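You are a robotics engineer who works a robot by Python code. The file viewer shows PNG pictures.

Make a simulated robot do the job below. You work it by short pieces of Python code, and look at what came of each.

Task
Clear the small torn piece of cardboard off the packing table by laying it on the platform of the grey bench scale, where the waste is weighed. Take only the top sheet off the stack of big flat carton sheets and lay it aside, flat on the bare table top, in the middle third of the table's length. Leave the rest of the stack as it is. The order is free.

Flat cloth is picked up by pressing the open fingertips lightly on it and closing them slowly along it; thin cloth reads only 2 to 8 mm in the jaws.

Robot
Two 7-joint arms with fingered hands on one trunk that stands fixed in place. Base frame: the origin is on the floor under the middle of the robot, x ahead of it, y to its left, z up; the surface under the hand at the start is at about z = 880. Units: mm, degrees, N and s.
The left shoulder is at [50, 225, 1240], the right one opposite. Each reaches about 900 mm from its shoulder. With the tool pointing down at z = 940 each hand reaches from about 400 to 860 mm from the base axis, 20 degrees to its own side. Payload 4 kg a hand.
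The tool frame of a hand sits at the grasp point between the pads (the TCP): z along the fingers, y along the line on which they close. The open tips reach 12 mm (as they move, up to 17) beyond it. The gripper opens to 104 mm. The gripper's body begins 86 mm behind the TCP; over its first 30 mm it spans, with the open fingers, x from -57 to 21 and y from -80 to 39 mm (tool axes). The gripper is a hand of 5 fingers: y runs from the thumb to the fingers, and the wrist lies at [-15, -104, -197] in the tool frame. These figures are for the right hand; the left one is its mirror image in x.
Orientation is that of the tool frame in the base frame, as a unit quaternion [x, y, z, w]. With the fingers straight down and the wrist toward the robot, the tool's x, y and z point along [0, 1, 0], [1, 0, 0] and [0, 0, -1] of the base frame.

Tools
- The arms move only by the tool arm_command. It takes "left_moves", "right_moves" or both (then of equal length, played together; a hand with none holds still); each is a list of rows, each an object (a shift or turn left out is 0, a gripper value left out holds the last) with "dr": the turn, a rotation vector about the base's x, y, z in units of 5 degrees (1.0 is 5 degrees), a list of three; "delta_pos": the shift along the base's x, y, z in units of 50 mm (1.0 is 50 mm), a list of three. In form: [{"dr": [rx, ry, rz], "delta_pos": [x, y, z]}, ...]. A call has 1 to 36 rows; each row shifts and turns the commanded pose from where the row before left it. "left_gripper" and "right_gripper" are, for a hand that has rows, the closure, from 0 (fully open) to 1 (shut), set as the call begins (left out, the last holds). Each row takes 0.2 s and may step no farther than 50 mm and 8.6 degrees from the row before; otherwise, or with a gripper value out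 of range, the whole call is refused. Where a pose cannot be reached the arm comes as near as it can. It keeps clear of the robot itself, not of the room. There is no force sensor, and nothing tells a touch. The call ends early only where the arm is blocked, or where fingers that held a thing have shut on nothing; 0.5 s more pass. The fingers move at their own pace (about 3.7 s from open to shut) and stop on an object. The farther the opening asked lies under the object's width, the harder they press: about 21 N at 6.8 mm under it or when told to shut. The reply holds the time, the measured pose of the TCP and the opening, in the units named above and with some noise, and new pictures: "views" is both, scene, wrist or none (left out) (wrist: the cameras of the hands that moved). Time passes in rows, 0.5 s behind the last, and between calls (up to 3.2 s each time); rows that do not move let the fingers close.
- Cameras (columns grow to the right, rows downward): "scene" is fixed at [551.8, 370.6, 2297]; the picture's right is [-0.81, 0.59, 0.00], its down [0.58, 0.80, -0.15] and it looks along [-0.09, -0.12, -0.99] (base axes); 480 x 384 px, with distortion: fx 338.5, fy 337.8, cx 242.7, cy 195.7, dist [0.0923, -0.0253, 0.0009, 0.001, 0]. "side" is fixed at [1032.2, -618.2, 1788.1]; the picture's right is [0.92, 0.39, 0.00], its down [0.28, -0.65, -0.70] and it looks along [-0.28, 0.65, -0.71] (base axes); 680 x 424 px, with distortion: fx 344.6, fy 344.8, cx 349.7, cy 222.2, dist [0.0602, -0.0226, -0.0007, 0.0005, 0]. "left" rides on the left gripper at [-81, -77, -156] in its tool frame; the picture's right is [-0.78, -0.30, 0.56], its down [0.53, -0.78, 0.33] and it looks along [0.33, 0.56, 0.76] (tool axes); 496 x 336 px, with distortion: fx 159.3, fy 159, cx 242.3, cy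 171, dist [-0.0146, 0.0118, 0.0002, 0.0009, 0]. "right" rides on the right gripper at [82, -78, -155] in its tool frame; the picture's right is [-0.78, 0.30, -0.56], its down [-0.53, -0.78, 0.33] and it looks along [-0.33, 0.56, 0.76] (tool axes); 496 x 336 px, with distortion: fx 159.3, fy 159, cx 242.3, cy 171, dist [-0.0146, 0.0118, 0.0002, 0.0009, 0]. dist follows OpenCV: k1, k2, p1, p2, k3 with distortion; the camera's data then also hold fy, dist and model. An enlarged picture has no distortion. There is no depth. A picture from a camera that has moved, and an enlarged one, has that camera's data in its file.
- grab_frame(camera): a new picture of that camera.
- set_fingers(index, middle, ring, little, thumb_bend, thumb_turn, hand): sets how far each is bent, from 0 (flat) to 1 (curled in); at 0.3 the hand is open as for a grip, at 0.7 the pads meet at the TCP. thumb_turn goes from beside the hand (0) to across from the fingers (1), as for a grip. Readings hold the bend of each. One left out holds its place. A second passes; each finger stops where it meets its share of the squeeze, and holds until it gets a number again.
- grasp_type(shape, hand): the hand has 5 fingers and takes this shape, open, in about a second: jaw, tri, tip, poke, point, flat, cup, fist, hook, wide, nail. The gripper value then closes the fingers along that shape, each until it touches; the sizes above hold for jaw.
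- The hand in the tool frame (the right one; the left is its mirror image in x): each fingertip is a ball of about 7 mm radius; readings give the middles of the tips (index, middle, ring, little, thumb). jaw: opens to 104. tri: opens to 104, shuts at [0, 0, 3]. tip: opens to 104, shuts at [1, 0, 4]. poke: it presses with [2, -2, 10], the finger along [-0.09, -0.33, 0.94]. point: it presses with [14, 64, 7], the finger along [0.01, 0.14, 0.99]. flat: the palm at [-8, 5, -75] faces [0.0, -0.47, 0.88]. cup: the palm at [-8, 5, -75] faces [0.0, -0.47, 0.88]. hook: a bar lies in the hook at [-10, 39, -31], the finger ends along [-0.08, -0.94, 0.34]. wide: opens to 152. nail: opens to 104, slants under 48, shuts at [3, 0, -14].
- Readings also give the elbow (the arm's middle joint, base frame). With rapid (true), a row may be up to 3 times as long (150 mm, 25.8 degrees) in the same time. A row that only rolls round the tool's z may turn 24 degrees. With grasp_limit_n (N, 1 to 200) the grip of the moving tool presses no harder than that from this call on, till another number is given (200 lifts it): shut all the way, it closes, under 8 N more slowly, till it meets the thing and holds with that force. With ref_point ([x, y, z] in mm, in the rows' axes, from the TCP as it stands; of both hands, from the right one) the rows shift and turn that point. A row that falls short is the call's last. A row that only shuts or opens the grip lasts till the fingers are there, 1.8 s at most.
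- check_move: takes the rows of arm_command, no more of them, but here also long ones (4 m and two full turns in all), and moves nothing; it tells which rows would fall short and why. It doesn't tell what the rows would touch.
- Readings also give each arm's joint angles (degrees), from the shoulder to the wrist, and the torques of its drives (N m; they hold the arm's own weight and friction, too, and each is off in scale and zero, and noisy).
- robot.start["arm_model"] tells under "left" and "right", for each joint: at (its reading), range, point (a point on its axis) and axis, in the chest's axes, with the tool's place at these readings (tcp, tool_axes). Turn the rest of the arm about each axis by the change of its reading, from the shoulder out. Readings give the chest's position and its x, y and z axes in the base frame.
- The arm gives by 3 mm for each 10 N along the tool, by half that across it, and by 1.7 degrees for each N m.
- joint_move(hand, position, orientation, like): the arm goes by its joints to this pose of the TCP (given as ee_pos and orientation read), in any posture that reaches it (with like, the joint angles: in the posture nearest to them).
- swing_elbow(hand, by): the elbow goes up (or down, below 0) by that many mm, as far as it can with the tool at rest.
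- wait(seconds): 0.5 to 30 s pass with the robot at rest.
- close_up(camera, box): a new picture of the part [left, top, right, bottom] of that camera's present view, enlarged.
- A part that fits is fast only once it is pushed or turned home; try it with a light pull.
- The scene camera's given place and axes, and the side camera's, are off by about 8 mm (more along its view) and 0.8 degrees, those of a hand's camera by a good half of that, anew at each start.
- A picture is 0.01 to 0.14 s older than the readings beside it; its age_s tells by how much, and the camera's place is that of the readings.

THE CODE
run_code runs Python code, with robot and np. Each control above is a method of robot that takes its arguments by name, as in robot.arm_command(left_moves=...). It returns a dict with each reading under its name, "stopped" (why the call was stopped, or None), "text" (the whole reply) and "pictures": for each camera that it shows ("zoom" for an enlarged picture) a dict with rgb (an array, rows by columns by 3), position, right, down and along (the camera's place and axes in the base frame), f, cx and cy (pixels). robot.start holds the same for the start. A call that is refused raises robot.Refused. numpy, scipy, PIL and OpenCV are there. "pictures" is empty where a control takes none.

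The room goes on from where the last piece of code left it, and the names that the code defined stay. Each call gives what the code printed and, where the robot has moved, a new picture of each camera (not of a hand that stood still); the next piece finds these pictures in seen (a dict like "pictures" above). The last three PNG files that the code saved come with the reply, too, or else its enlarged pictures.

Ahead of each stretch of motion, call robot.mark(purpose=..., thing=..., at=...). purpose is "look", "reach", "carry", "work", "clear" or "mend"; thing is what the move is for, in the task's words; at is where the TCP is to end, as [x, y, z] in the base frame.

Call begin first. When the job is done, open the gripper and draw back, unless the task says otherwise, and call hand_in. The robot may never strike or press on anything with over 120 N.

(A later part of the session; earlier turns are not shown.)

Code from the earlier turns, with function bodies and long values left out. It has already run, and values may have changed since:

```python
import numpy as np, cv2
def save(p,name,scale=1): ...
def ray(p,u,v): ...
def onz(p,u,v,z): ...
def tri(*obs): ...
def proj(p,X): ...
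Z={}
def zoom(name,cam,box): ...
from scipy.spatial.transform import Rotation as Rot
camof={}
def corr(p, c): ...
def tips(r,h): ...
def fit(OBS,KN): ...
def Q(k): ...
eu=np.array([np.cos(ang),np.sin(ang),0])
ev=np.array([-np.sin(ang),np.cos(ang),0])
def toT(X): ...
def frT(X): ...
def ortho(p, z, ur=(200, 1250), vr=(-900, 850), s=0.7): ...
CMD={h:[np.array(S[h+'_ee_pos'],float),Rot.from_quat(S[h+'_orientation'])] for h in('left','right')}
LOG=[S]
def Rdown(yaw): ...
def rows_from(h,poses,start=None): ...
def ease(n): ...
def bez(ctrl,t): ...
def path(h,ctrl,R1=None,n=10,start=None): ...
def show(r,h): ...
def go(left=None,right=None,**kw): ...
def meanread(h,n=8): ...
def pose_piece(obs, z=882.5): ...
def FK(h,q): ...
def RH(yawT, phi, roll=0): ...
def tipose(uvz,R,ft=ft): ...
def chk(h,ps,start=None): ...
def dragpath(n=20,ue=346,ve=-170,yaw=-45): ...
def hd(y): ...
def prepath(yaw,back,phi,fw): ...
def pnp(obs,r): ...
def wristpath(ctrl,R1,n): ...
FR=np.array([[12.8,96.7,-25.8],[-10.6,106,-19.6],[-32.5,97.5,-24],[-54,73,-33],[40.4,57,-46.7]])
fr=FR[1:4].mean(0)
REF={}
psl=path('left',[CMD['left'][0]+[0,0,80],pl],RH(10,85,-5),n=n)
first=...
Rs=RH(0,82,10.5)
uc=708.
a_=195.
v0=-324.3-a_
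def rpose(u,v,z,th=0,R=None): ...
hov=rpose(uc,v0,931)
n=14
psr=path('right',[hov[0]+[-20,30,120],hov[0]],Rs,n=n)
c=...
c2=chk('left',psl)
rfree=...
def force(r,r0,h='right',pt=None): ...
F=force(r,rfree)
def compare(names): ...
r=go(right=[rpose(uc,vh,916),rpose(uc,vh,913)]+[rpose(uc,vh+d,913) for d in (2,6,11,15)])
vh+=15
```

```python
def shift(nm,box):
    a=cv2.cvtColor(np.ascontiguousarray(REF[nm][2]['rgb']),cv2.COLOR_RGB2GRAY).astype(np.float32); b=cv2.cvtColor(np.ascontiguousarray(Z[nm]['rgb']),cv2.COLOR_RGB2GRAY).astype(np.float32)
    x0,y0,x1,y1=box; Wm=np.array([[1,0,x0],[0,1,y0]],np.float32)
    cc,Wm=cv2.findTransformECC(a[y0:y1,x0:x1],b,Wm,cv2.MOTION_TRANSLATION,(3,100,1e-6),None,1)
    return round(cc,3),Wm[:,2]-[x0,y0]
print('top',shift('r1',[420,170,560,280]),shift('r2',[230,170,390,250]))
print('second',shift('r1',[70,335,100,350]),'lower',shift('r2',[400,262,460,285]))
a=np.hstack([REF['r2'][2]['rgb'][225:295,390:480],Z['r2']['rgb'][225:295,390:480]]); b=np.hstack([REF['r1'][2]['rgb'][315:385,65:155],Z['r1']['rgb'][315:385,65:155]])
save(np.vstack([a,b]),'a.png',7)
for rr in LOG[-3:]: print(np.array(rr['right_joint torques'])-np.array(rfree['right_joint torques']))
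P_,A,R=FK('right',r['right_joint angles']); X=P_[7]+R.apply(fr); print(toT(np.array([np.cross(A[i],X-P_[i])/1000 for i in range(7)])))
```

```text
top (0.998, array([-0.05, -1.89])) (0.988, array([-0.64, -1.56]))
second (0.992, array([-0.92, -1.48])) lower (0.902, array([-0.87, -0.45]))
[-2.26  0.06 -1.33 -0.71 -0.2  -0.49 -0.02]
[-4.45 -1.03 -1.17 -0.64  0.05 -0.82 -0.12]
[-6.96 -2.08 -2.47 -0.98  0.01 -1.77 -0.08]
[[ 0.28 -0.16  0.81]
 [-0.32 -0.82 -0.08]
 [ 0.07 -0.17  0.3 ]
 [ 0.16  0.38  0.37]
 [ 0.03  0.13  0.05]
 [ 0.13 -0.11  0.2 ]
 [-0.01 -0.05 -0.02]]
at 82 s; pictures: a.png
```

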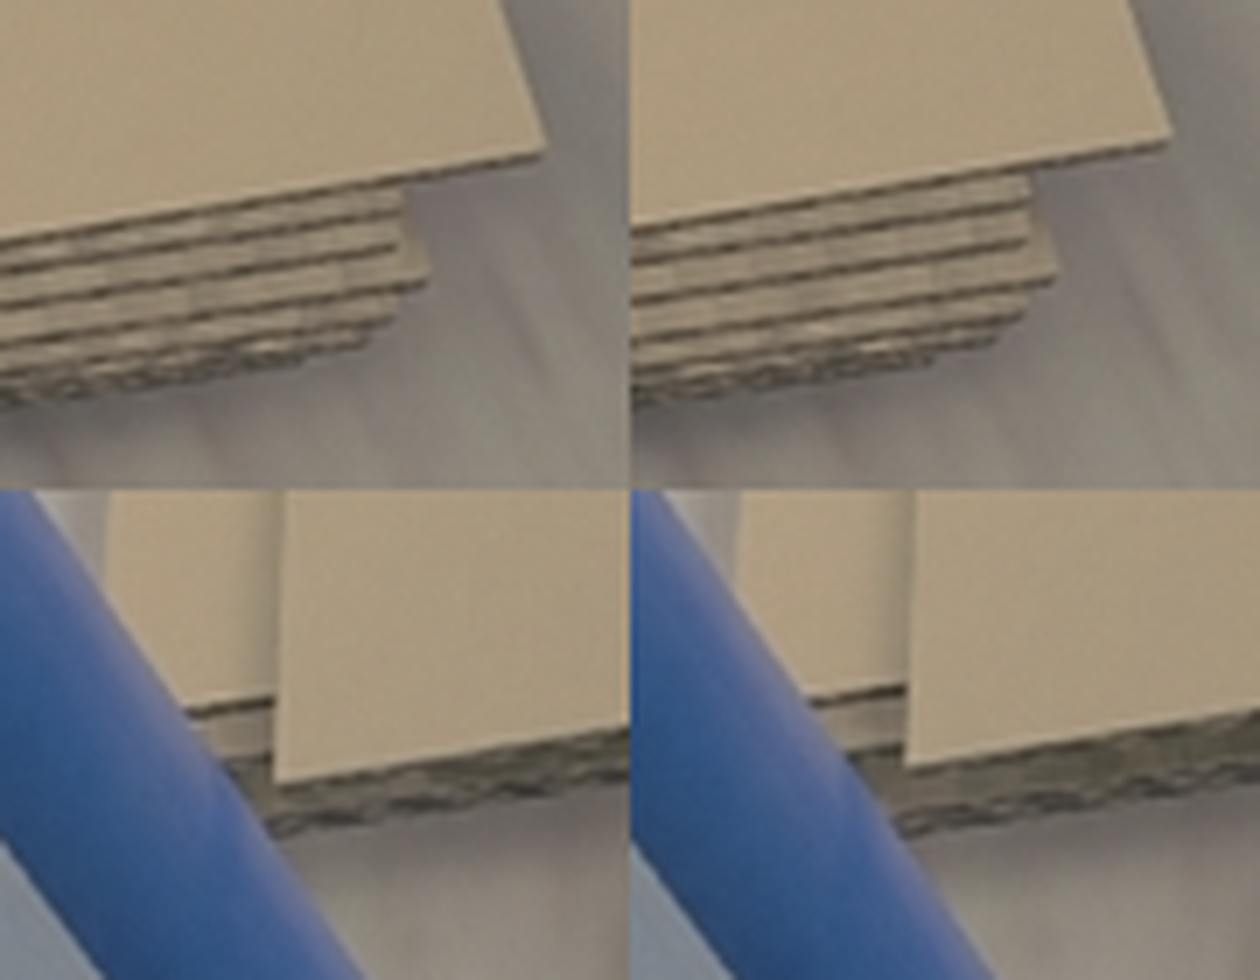

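```python
for i,rr in enumerate(LOG): print(i,rr['clock'],rr['left_ee_pos'],rr['right_ee_pos'])
def regress(h,q):
    P_,A,R=FK(h,q); g=np.array([0,0,9.81])
    pts=[(P_[3],3),((P_[1]+P_[3])/2,2),(P_[5],5),(P_[4],4),(P_[6],6),(P_[7],7),(P_[7]+R.apply([40 if h=='left' else -40,0,-100]),7)]
    M=np.zeros((7,len(pts)))
    for k,(X,n_) in enumerate(pts):
        for i in range(n_): M[i,k]=np.cross(A[i],X-P_[i])@g/1000
    return M
cont_l=[8.2,8.7,10.0,17.9,27.6,28.7,31.4,34.3,45.1,5.9]; 
rows_=[];y=[]
sw=1/np.array([.45,.35,.35,.25,.07,.12,.04])
for rr in LOG:
    for hi,h in enumerate(('left','right')):
        if h=='left' and rr['clock'] in cont_l: continue
        if h=='right' and rr['clock']>74: continue
        O=np.zeros((7,14)); O[:,7*hi:7*hi+7]=np.eye(7)
        rows_.append(np.c_[regress(h,rr[h+'_joint angles']),O]*sw[:,None]); y.append(np.array(rr[h+'_joint torques'])*sw)
Am=np.vstack(rows_+[np.c_[np.zeros((14,7)),np.diag(np.r_[sw,sw])]]); ym=np.r_[np.concatenate(y),np.zeros(14)]
th_,*_=np.linalg.lstsq(Am,ym,rcond=None); print(th_,np.std(Am@th_-ym))
def force(r,h='right',pt=None):
    hi=0 if h=='left' else 1
    pt=(fr if h=='right' else fr*[-1,1,1]) if pt is None else pt
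    P_,A,R=FK(h,r[h+'_joint angles']); X=P_[7]+R.apply(pt)
    J=np.array([np.cross(A[i],X-P_[i])/1000 for i in range(7)])
    d=np.array(r[h+'_joint torques'])-regress(h,r[h+'_joint angles'])@th_[:7]-th_[7+7*hi:14+7*hi]
    return toT(np.linalg.lstsq(J*sw[:,None],d*sw,rcond=None)[0])
for rr in LOG:
    if 26<rr['clock']<37: print('L',rr['clock'],force(rr,'left'))
    if rr['clock']>73: print('R',rr['clock'],force(rr))
p=zoom('e1','side',[320,375,380,400]); save(p,'e1.png',2); camof['e1']='side'
p=zoom('e2','side',[285,380,345,410]); save(p,'e2.png',2); camof['e2']='side'
```

```text
0 0.0 [361.2, 444.4, 1133.6] [589.0, 0.2, 1164.8]
1 4.1 [661.0, 291.8, 935.9] [589.0, 0.2, 1164.8]
2 5.9 [661.6, 288.8, 881.8] [588.9, 0.1, 1164.9]
3 7.4 [662.8, 288.8, 876.7] [589.0, 0.2, 1164.8]
4 8.2 [662.1, 289.7, 875.5] [588.9, 0.2, 1164.8]
5 8.7 [662.2, 289.7, 875.2] [588.8, 0.2, 1164.9]
6 10.0 [664.2, 289.6, 874.2] [588.9, 0.2, 1164.9]
7 11.7 [662.6, 289.5, 917.9] [589.0, 0.2, 1164.8]
8 13.6 [567.1, 383.2, 998.1] [589.3, -0.2, 1164.5]
9 17.9 [573.7, 290.1, 895.4] [588.8, 0.1, 1164.9]
10 19.6 [526.5, 235.1, 894.4] [589.1, 0.2, 1164.8]
11 22.6 [568.8, 282.3, 919.8] [588.9, 0.2, 1164.9]
12 26.3 [530.6, 293.8, 870.1] [588.9, 0.4, 1164.8]
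13 27.6 [528.5, 294.2, 854.8] [588.8, 0.2, 1164.9]
14 28.7 [516.2, 276.6, 856.3] [588.9, 0.2, 1164.9]
15 31.4 [417.9, 162.5, 856.3] [588.9, 0.2, 1164.9]
16 34.3 [298.7, 26.5, 856.0] [588.9, 0.3, 1164.8]
17 36.8 [340.2, -9.7, 888.2] [588.9, 0.1, 1164.8]
18 42.4 [385.8, -31.2, 883.5] [588.9, 0.2, 1164.9]
19 45.1 [386.1, -31.8, 884.7] [588.9, 0.2, 1164.8]
20 47.2 [408.5, -0.1, 957.7] [589.0, 0.2, 1164.8]
21 53.2 [253.1, 709.8, 1002.3] [589.0, 0.2, 1164.8]
22 53.9 [250.9, 706.5, 997.3] [589.0, 0.2, 1164.8]
23 59.7 [230.0, 678.4, 977.4] [589.0, 0.2, 1164.8]
24 73.4 [204.8, 634.5, 1117.4] [779.8, -98.9, 897.4]
25 76.5 [204.7, 634.5, 1117.2] [780.2, -98.1, 886.7]
26 77.6 [204.7, 634.6, 1117.2] [774.1, -84.9, 888.5]
27 81.5 [204.5, 634.5, 1117.2] [768.1, -73.7, 888.1]
[ 22.31 -40.3   -1.04  -0.43   3.12  -0.13  -0.08  -1.34   0.26   1.05
   0.33   0.02   0.21  -0.     4.31   0.23  -2.6   -0.19  -0.05   0.05
   0.02] 1.166151477333302
L 26.3 [-0.23  1.08  1.29]
L 27.6 [-0.93  1.95 -0.61]
L 28.7 [-2.8   2.05 -1.58]
L 31.4 [-1.31 -0.82 -4.39]
L 34.3 [-1.62  0.18 -2.98]
L 36.8 [ 0.05  0.52 -0.06]
R 73.4 [-0.69 -0.56  0.32]
R 76.5 [-0.77 -0.3  -2.27]
R 77.6 [-1.22  1.57 -3.23]
R 81.5 [-2.45  3.25 -6.  ]
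e1 (423, 680, 3) {'position': array([1032.2, -618.2, 1788.1]), 'right': array([0.92, 0.39, 0.  ]), 'down': array([ 0.28, -0.65, -0.7 ]), 'along': array([-0.28,  0.65, -0.71]), 'f': 3943.7, 'cx': 337.1, 'cy': -1657.4, 'age_s': 0.101}
e2 (423, 680, 3) {'position': array([1032.2, -618.2, 1788.1]), 'right': array([0.92, 0.39, 0.  ]), 'down': array([ 0.28, -0.65, -0.7 ]), 'along': array([-0.28,  0.65, -0.71]), 'f': 3954.7, 'cx': 734.0, 'cy': -1744.4, 'age_s': 0.12}
at 84 s; pictures: e1.png, e2.png
```

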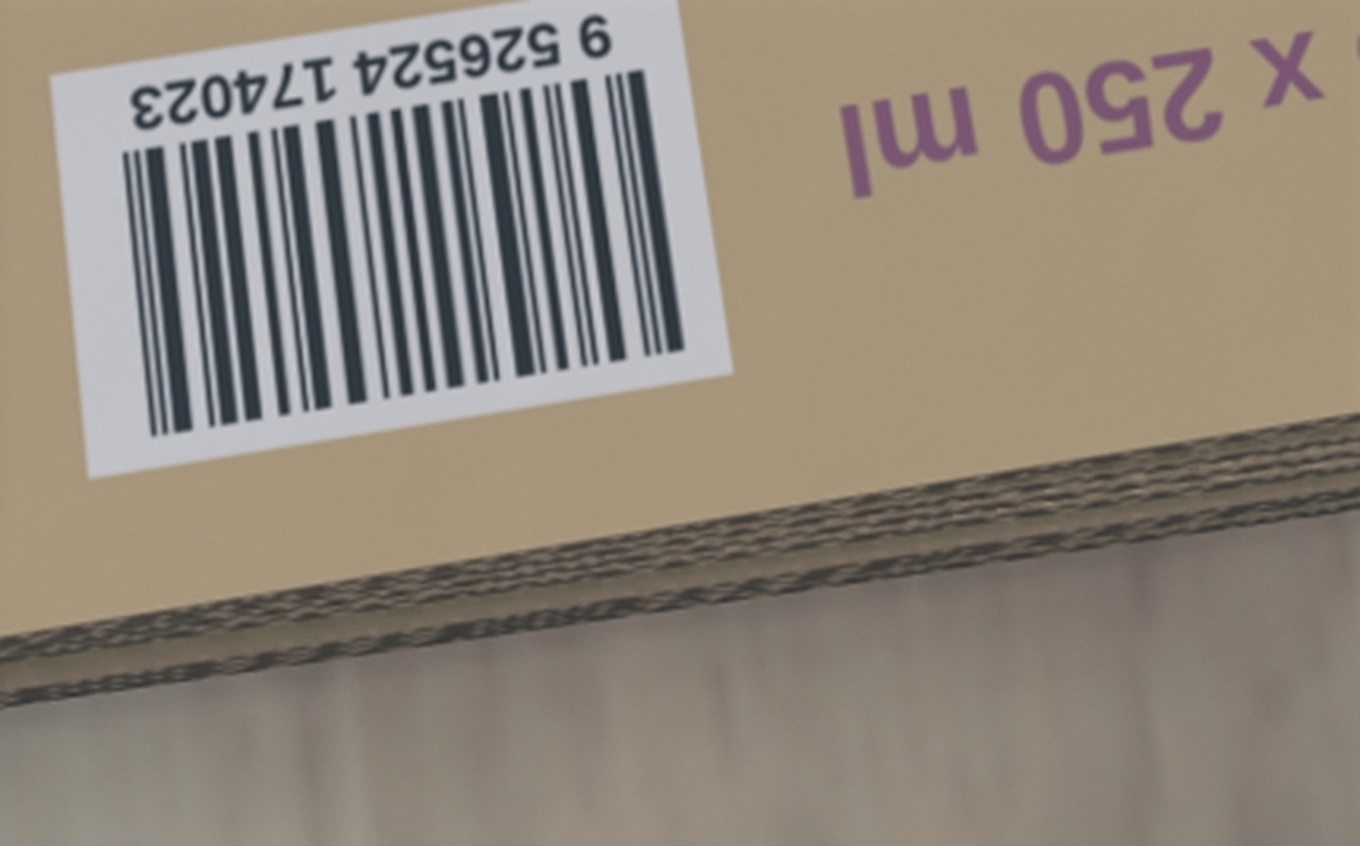

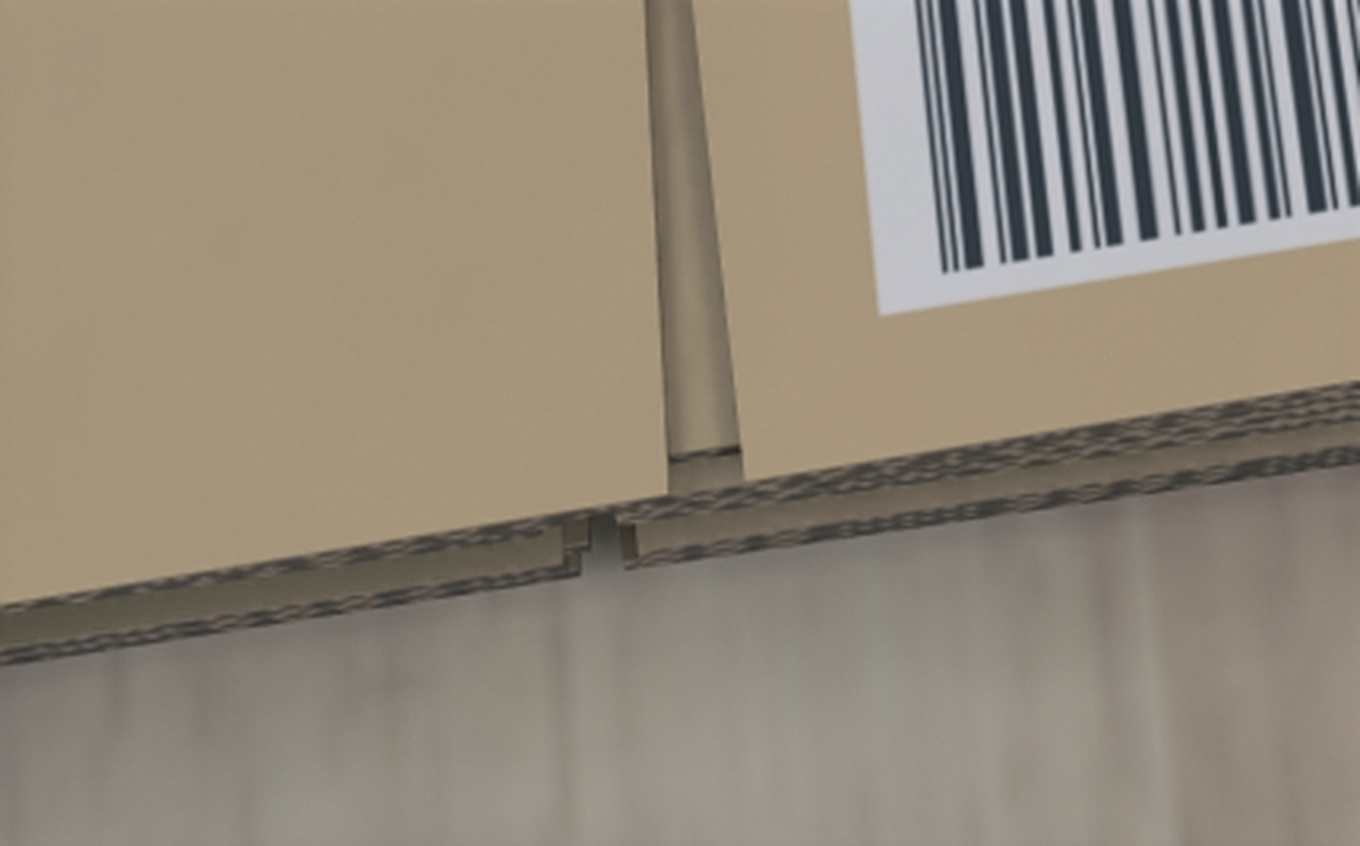

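```python
pre_cam=dict(position=np.array([149.9,-12.8,905.4]),right=np.array([-0.03,-0.84,-0.54]),down=np.array([0.1,0.54,-0.84]),along=np.array([0.99,-0.08,0.07]),f=275.3,cx=217.5,cy=123.5)
for a,b in [((432,28),(160,65)),((367,25),(82,103))]:
    x,e=tri((pre_cam,*a),(Q('z13'),*b)); print(toT(x),e)
zs=915.2
for k,u,v in [('e2',0,303),('e2',333,247),('e2',372,240),('e1',0,317),('e1',340,263),('e1',679,206)]: print(toT(onz(Q(k),u,v,zs)))
fm=FR[1]
def mpose(u,v,z,R): return (frT([u,v,z])-R.apply(fm),R)
for yaw in (-25,-35,-42):
  for phi in (72,80,88):
    R_=RH(yaw,phi,0); us=np.arange(520,680,10)
    print(yaw,phi,first(chk('right',[mpose(u,-788,919,R_) for u in us]),us),R_.apply(FR-fm)[:,2])
```

```text
[ 345.63 -890.04  863.13] [12.9, 12.9]
[ 429.12 -863.58  959.52] [0.5, 0.5]
[ 451.23 -777.97  915.2 ]
[ 519.21 -776.51  915.2 ]
[ 527.26 -776.25  915.2 ]
[ 532.21 -776.05  915.2 ]
[ 603.18 -775.14  915.2 ]
[ 675.24 -773.6   915.2 ]
-25 72 610 [ 3.02  0.    1.56  2.55 10.63]
-25 80 610 [ 4.49  0.    2.86  7.47 18.18]
-25 88 590 [ 5.87  0.    4.1  12.24 25.37]
-35 72 630 [ 3.02  0.    1.56  2.55 10.63]
-35 80 620 [ 4.49  0.    2.86  7.47 18.18]
-35 88 600 [ 5.87  0.    4.1  12.24 25.37]
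-42 72 630 [ 3.02  0.    1.56  2.55 10.63]
-42 80 620 [ 4.49  0.    2.86  7.47 18.18]
-42 88 610 [ 5.87  0.    4.1  12.24 25.37]
at 87 s; pictures: scene, side
```

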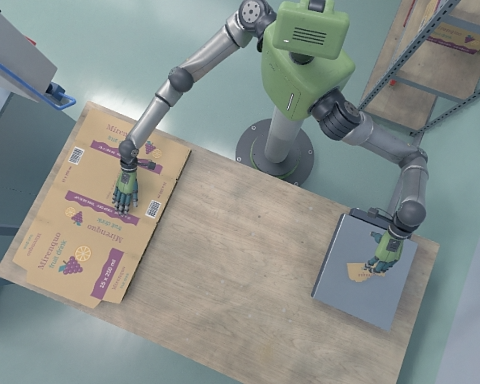

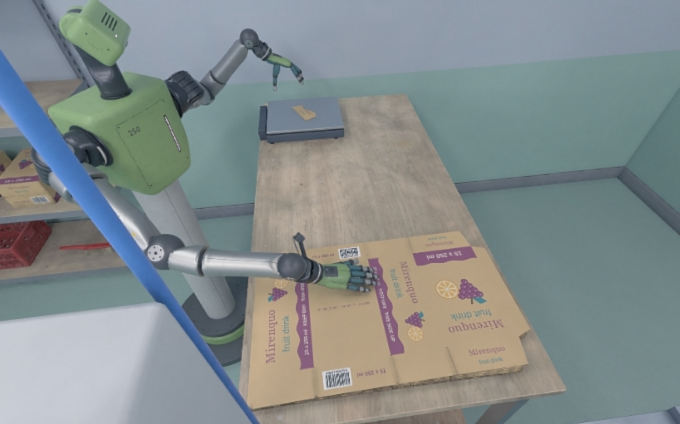

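```python
Re=RH(-35,82,3); ue=588.; ve=-775.4-6-7
tg=mpose(ue,ve,922,Re)
robot.mark(purpose='reach',thing='top sheet of the stack',at=[float(a) for a in tg[0]])
def tippath(ctrl,R1,n,lo=0.05,hi=0.9):
    p0,R0=CMD['right']; t0=toT(p0+R0.apply(fm)); rv=(R1*R0.inv()).as_rotvec()
    return [mpose(*bez([t0]+ctrl,t),Rot.from_rotvec(rv*np.clip((t-lo)/(hi-lo),0,1))*R0) for t in ease(n)]
def tipcmd(): return toT(CMD['right'][0]+CMD['right'][1].apply(fm))
t0=tipcmd(); R0=CMD['right'][1]; rv=(Re*R0.inv()).as_rotvec()
t1=t0+[0,0,14]; t2=np.array([ue,ve,927])
ps=[mpose(*t1,R0)]+[mpose(*bez([t1,t1+[0,0,35],t2+[0,0,35],t2],t),Rot.from_rotvec(rv*(3*t*t-2*t**3))*R0) for t in np.arange(1,13)/12]+[tg]
c=chk('right',ps); print(c,max(np.linalg.norm(a['delta_pos']) for a in rows_from('right',ps)))
def tipm(r): return toT(np.array(r['right_ee_pos'])+Rot.from_quat(r['right_orientation']).apply(fm))
if c.startswith('every'):
    r=go(right=ps); print(toT(tips(r,'right')),tipm(r),force(r,pt=fm))
    p=zoom('e1','side',[300,355,380,410]); save(p,'e1.png',2)
```

```text
every row is in reach 0.7175907910624518
t 90.4 stopped None
right pos [807.6, -359.3, 886.0] cmd [ 806.5  -359.01  888.44] rot err [ 0.07 -0.01 -0.03] open 0.0
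 bend [0.0, 0.0, 0.0, 0.0, 0.7, 0.0] tips [[11.9, 96.2, -23.7], [-11.1, 106.5, -19.1], [-31.6, 96.7, -23.7], [-54.6, 75.3, -36.6], [40.6, 57.1, -47.5]]
 q [64.7, 25.2, -51.1, 31.5, 53.5, -38.8, 7.1] tau [22.03, 3.05, 3.12, 3.87, -0.07, 1.05, -0.05] elbow [345.9, -360.4, 1114.4]
[[ 593.14 -765.1   923.44]
 [ 588.93 -790.    919.09]
 [ 568.61 -800.96  921.18]
 [ 536.3  -807.01  929.73]
 [ 574.61 -718.31  943.08]] [ 588.74 -789.28  919.55] [-2.68  1.91  1.97]
e1 (423, 680, 3) {'position': array([1032.2, -618.2, 1788.1]), 'right': array([0.92, 0.39, 0.  ]), 'down': array([ 0.28, -0.65, -0.7 ]), 'along': array([-0.28,  0.65, -0.71]), 'f': 2729.1, 'cx': 416.2, 'cy': -1042.2, 'age_s': 0.111}
at 91 s; pictures: scene, right, side, e1.png
```

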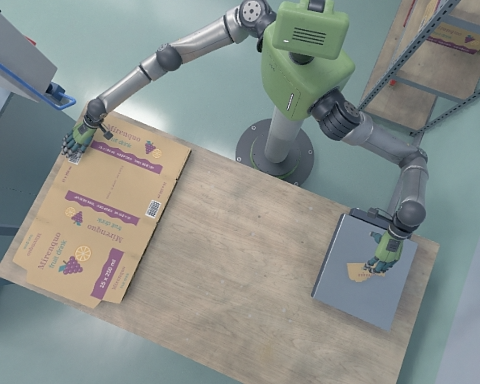

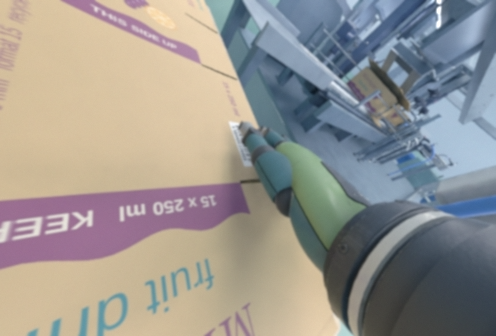

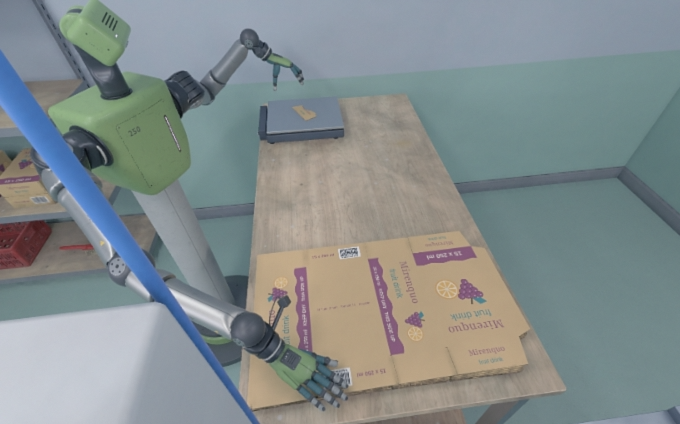

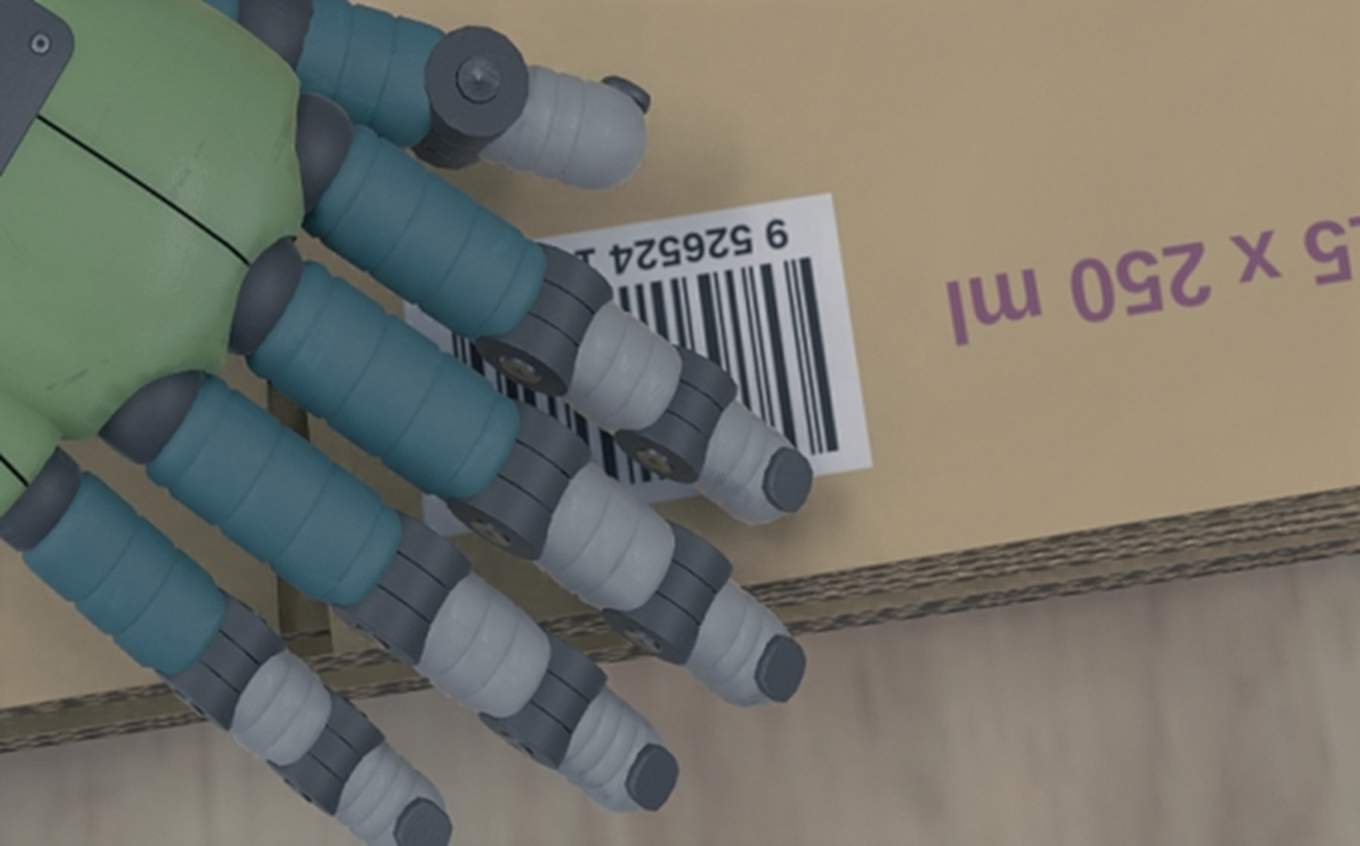

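```python
Re=RH(-35,82,4.5)
robot.mark(purpose='carry',thing='top sheet of the stack',at=[float(a) for a in mpose(740,-258,887,RH(0,82,4))[0]])
r=go(right=[mpose(ue+d*0.3,ve+d,922.2,Re) for d in (5,10,14,18)]); print(toT(tips(r,'right')),tipm(r),force(r,pt=fm))
compare(['r1','r2'])
p=zoom('e1','side',[300,355,380,410]); save(p,'e1.png',2)
```

```text
t 91.8 stopped None
right pos [804.2, -340.5, 887.4] cmd [ 802.05 -339.89  888.98] rot err [ 0.12 -0.18 -0.25] open 0.0
 bend [0.0, 0.0, 0.0, 0.0, 0.7, 0.0] tips [[11.9, 96.2, -23.7], [-11.0, 107.2, -19.5], [-31.6, 96.7, -23.7], [-54.6, 75.3, -36.6], [40.6, 57.1, -47.5]]
 q [63.2, 25.9, -51.3, 36.4, 51.1, -39.8, 12.4] tau [19.54, 2.39, 3.14, 3.15, -0.07, 0.82, -0.02] elbow [340.6, -363.8, 1104.6]
[[ 598.92 -748.28  925.38]
 [ 595.26 -773.38  920.94]
 [ 574.31 -783.98  921.93]
 [ 541.83 -790.07  929.77]
 [ 580.21 -701.82  945.64]] [ 594.51 -772.35  920.9 ] [ 1.37 -0.68 -2.17]
e1 (423, 680, 3) {'position': array([1032.2, -618.2, 1788.1]), 'right': array([0.92, 0.39, 0.  ]), 'down': array([ 0.28, -0.65, -0.7 ]), 'along': array([-0.28,  0.65, -0.71]), 'f': 2729.1, 'cx': 416.2, 'cy': -1042.2, 'age_s': 0.115}
at 93 s; pictures: scene, right, side, cmp.png, e1.png
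```

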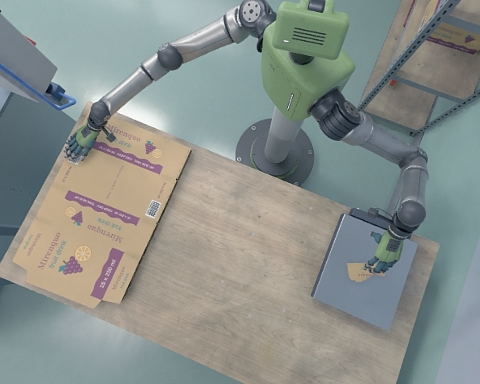

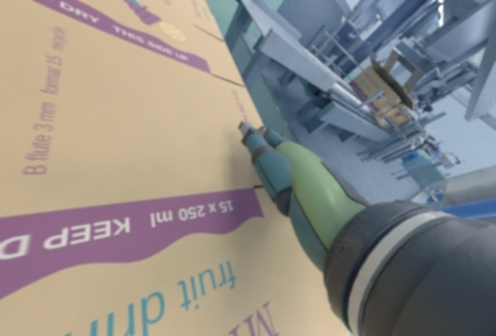

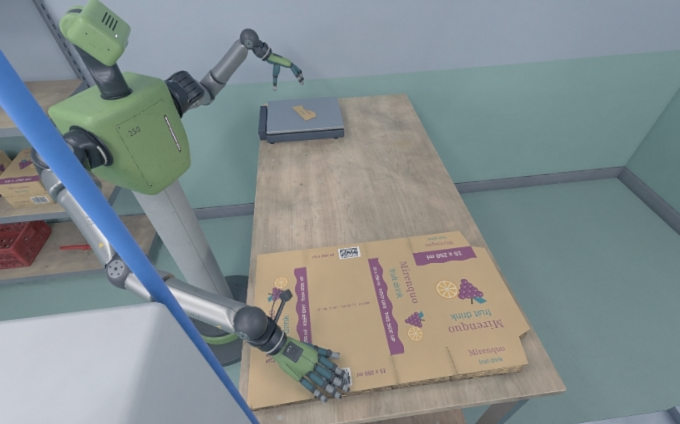

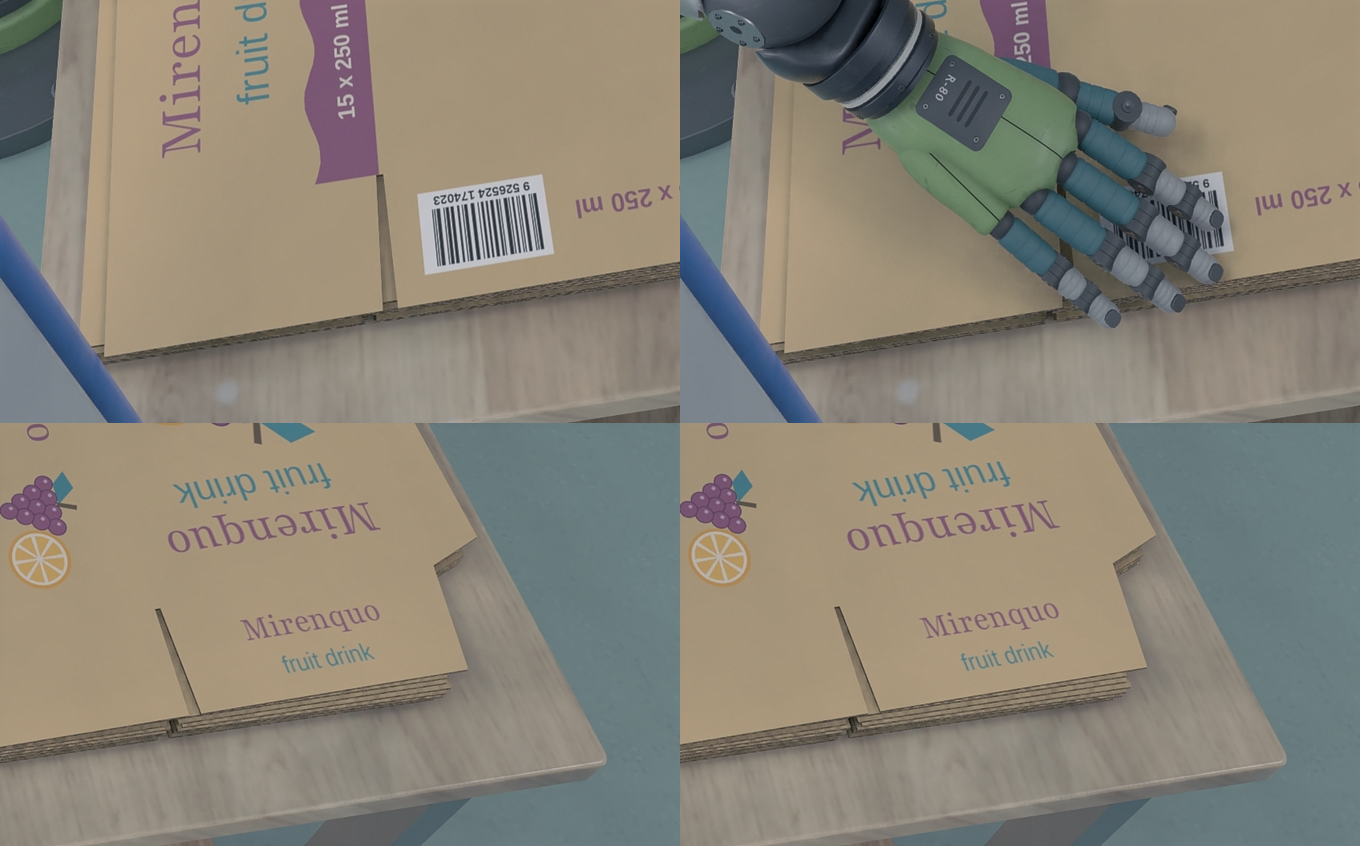

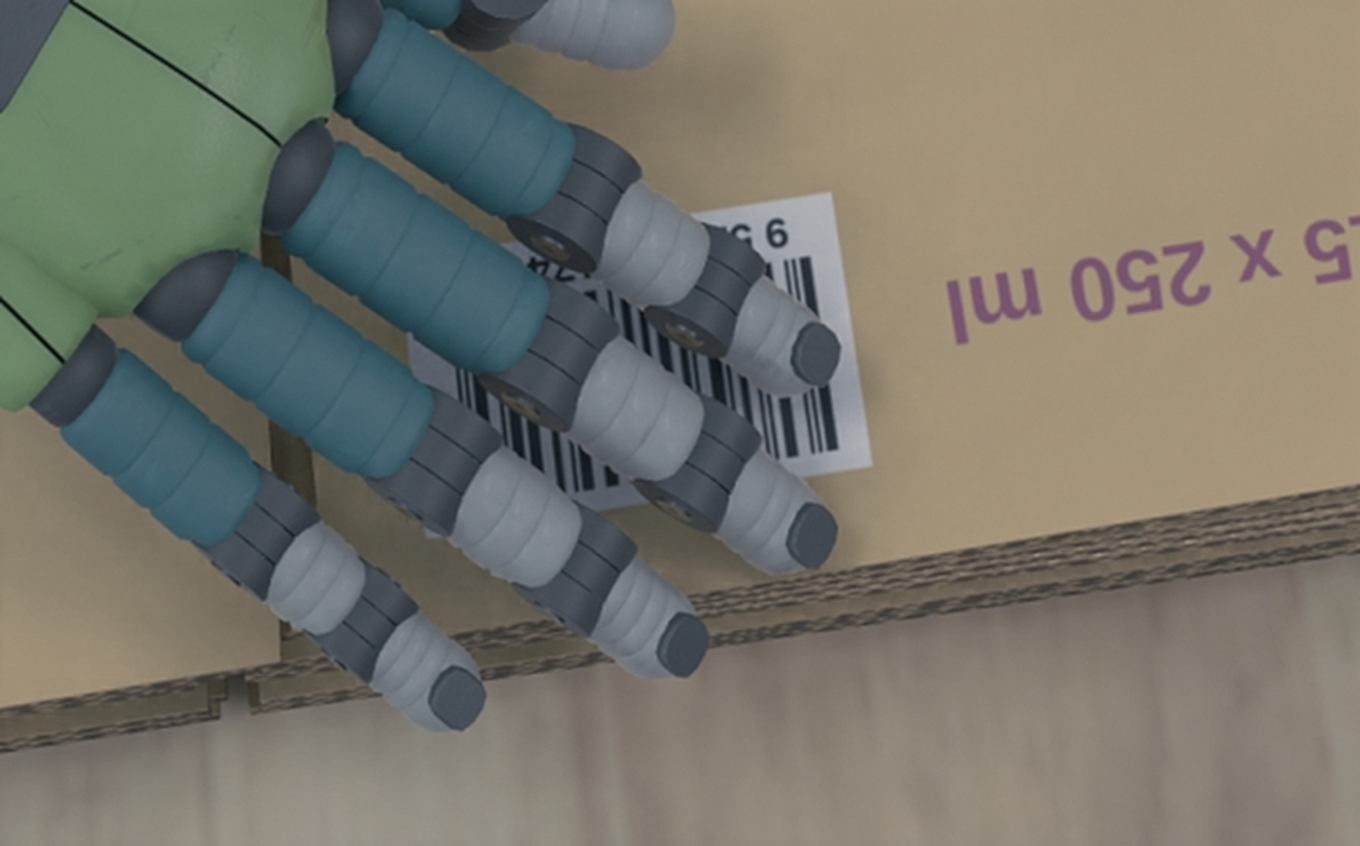

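```python
robot.mark(purpose='mend',thing='top sheet of the stack',at=[float(a) for a in mpose(592,-784,920,Re)[0]])
Re=RH(-35,83,3)
r=go(right=[mpose(593,-778,923.5,Re),mpose(592,-784,922.5,Re),mpose(592,-784.5,920,Re)]); print(tipm(r))
robot.mark(purpose='carry',thing='top sheet of the stack',at=[float(a) for a in mpose(740,-258,887,RH(0,82,4))[0]])
r=go(right=[mpose(592+d*0.3,-784.5+d,920,Re) for d in (3,7,12,17)]); print(toT(tips(r,'right')),tipm(r),force(r,pt=fm))
compare(['r1','r2'])
p=zoom('e1','side',[300,355,380,410]); save(p,'e1.png',2)
```

```text
t 93.8 stopped None
right pos [809.0, -355.4, 887.2] cmd [ 807.37 -353.66  888.23] rot err [-0.19  0.07 -0.31] open 0.0
 bend [0.0, 0.02, 0.0, 0.0, 0.7, 0.0] tips [[11.9, 96.2, -23.7], [-11.1, 104.0, -17.4], [-31.6, 96.7, -23.7], [-54.6, 75.3, -36.6], [40.6, 57.1, -47.5]]
 q [65.5, 23.8, -50.9, 29.7, 53.0, -39.6, 6.8] tau [22.23, 2.64, 2.39, 3.78, -0.06, 0.88, -0.07] elbow [352.5, -352.6, 1115.2]
[ 592.23 -787.17  918.92]
t 95.1 stopped None
right pos [804.1, -337.2, 887.5] cmd [ 803.11 -336.43  888.23] rot err [-0.12 -0.18 -0.31] open 0.0
 bend [0.0, 0.0, 0.0, 0.0, 0.7, 0.0] tips [[11.9, 96.2, -23.7], [-9.5, 106.6, -22.2], [-31.6, 96.7, -23.7], [-54.6, 75.3, -36.6], [40.6, 57.1, -47.5]]
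 q [63.9, 25.0, -52.0, 35.7, 49.3, -41.1, 13.1] tau [20.81, 2.58, 3.2, 3.92, -0.03, 0.76, 0.02] elbow [346.7, -357.7, 1109.2]
[[ 601.69 -744.83  923.6 ]
 [ 597.92 -768.34  922.34]
 [ 576.99 -780.58  921.47]
 [ 544.77 -786.54  930.42]
 [ 583.62 -698.08  943.75]] [ 597.14 -768.97  919.63] [-2.95  2.38  1.06]
e1 (423, 680, 3) {'position': array([1032.2, -618.2, 1788.1]), 'right': array([0.92, 0.39, 0.  ]), 'down': array([ 0.28, -0.65, -0.7 ]), 'along': array([-0.28,  0.65, -0.71]), 'f': 2729.1, 'cx': 416.2, 'cy': -1042.2, 'age_s': 0.108}
at 96 s; pictures: scene, right, side, cmp.png, e1.png
```

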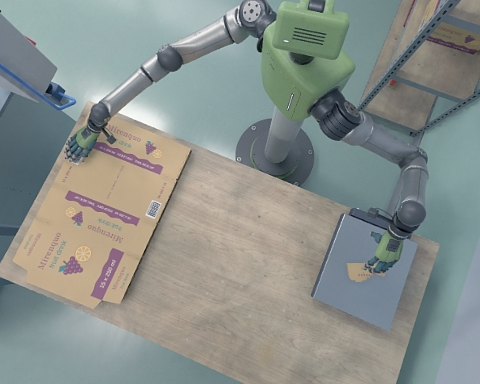

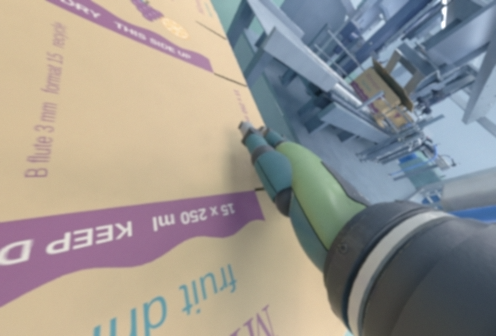

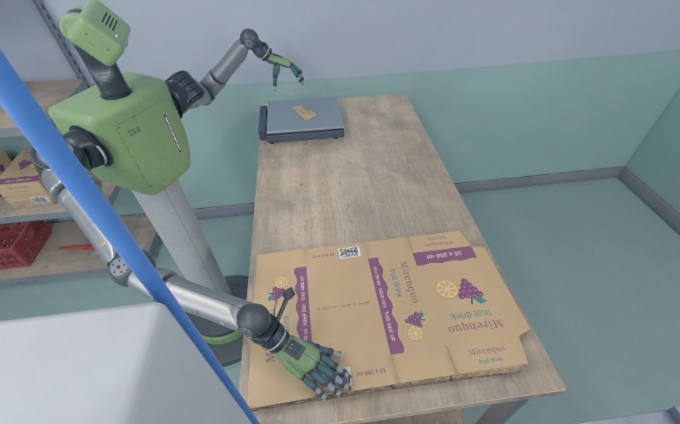

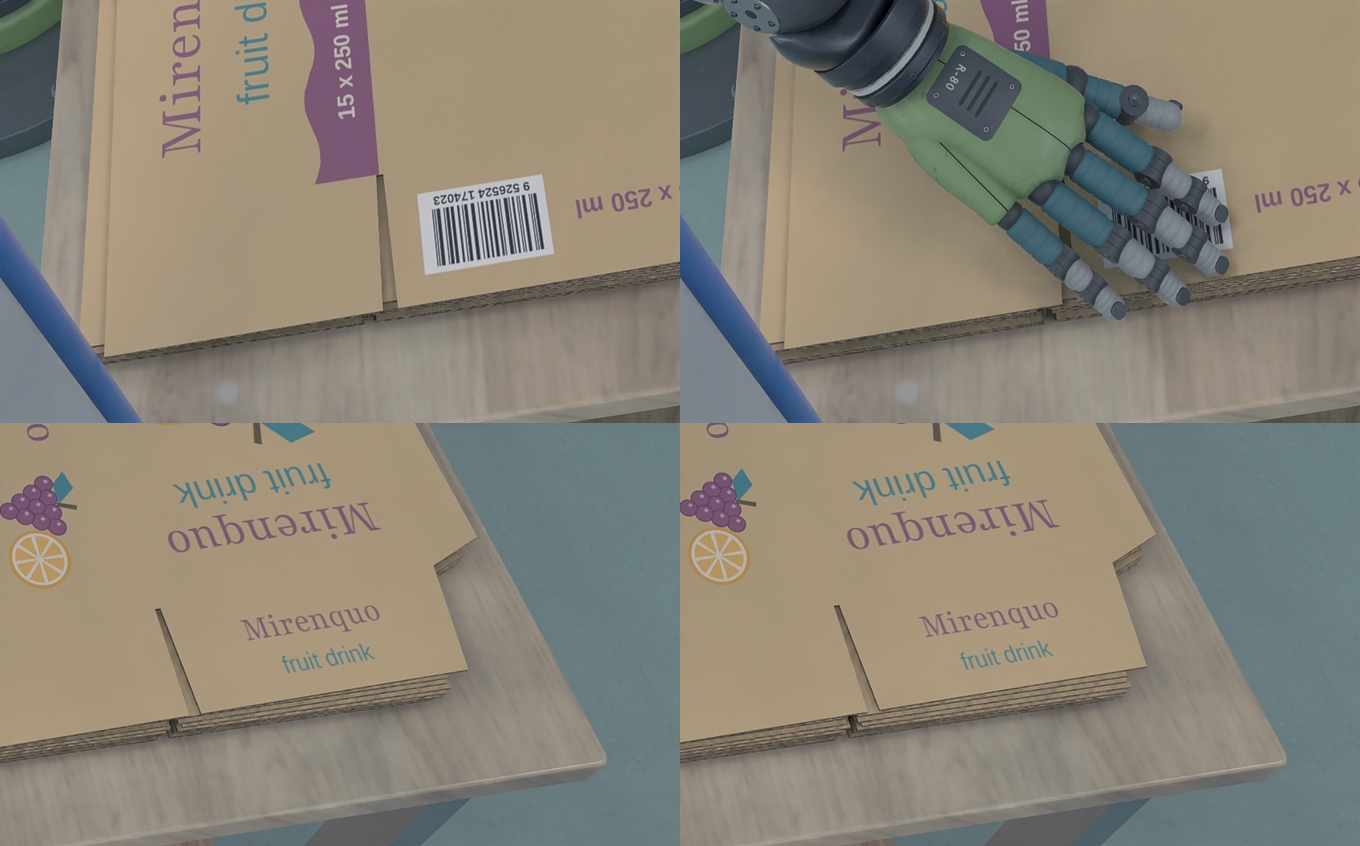

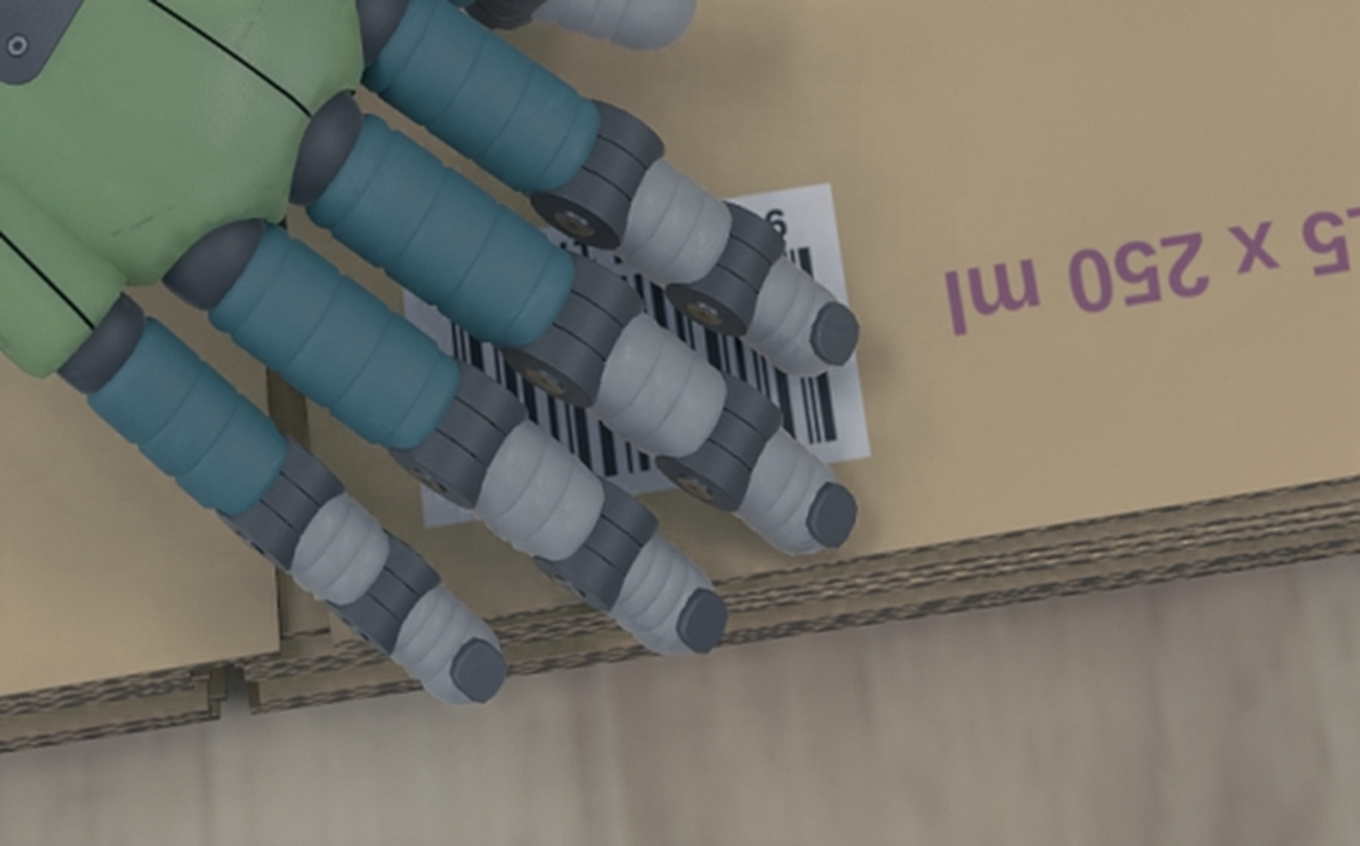

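```python
t0=tipcmd(); print(t0)
Re=RH(-35,84,12); print(Re.apply(FR-fm)[:,2])
ps=[mpose(t0[0],t0[1],919,RH(-35,83.5,8)),mpose(t0[0],t0[1]+0.3,916.5,Re),mpose(t0[0],t0[1]+1,914.5,Re)]+[mpose(t0[0]+0.3*d,t0[1]+d,914,Re) for d in (3,7,12,17)]
r=go(right=ps); print(toT(tips(r,'right')),tipm(r),force(r,pt=fm))
compare(['r1','r2'])
p=zoom('e1','side',[300,355,380,410]); save(p,'e1.png',2)
```

```text
[ 597.1 -767.5  920. ]
[ 9.95  0.   -1.14  0.64 31.96]
t 99.9 stopped None
right pos [803.2, -317.0, 890.0] cmd [ 798.63 -314.73  886.3 ] rot err [-0.39 -1.26 -0.92] open 0.0
 bend [0.0, 0.0, 0.0, 0.0, 0.7, 0.0] tips [[11.9, 96.2, -23.7], [-10.9, 106.3, -21.3], [-32.5, 99.4, -24.8], [-54.6, 75.3, -36.6], [40.6, 57.1, -47.5]]
 q [62.7, 25.8, -50.4, 36.9, 57.8, -39.8, 12.0] tau [15.31, 0.17, 1.49, 3.28, 0.45, -0.64, -0.15] elbow [342.7, -360.9, 1103.4]
[[ 607.54 -732.07  927.42]
 [ 603.05 -756.05  921.72]
 [ 584.49 -769.41  919.87]
 [ 550.21 -773.62  923.85]
 [ 587.74 -687.94  951.49]] [ 603.35 -755.48  920.09] [-2.14  4.91 -4.81]
e1 (423, 680, 3) {'position': array([1032.2, -618.2, 1788.1]), 'right': array([0.92, 0.39, 0.  ]), 'down': array([ 0.28, -0.65, -0.7 ]), 'along': array([-0.28,  0.65, -0.71]), 'f': 2729.1, 'cx': 416.2, 'cy': -1042.2, 'age_s': 0.113}
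at 101 s; pictures: scene, right, side, cmp.png, e1.png
```

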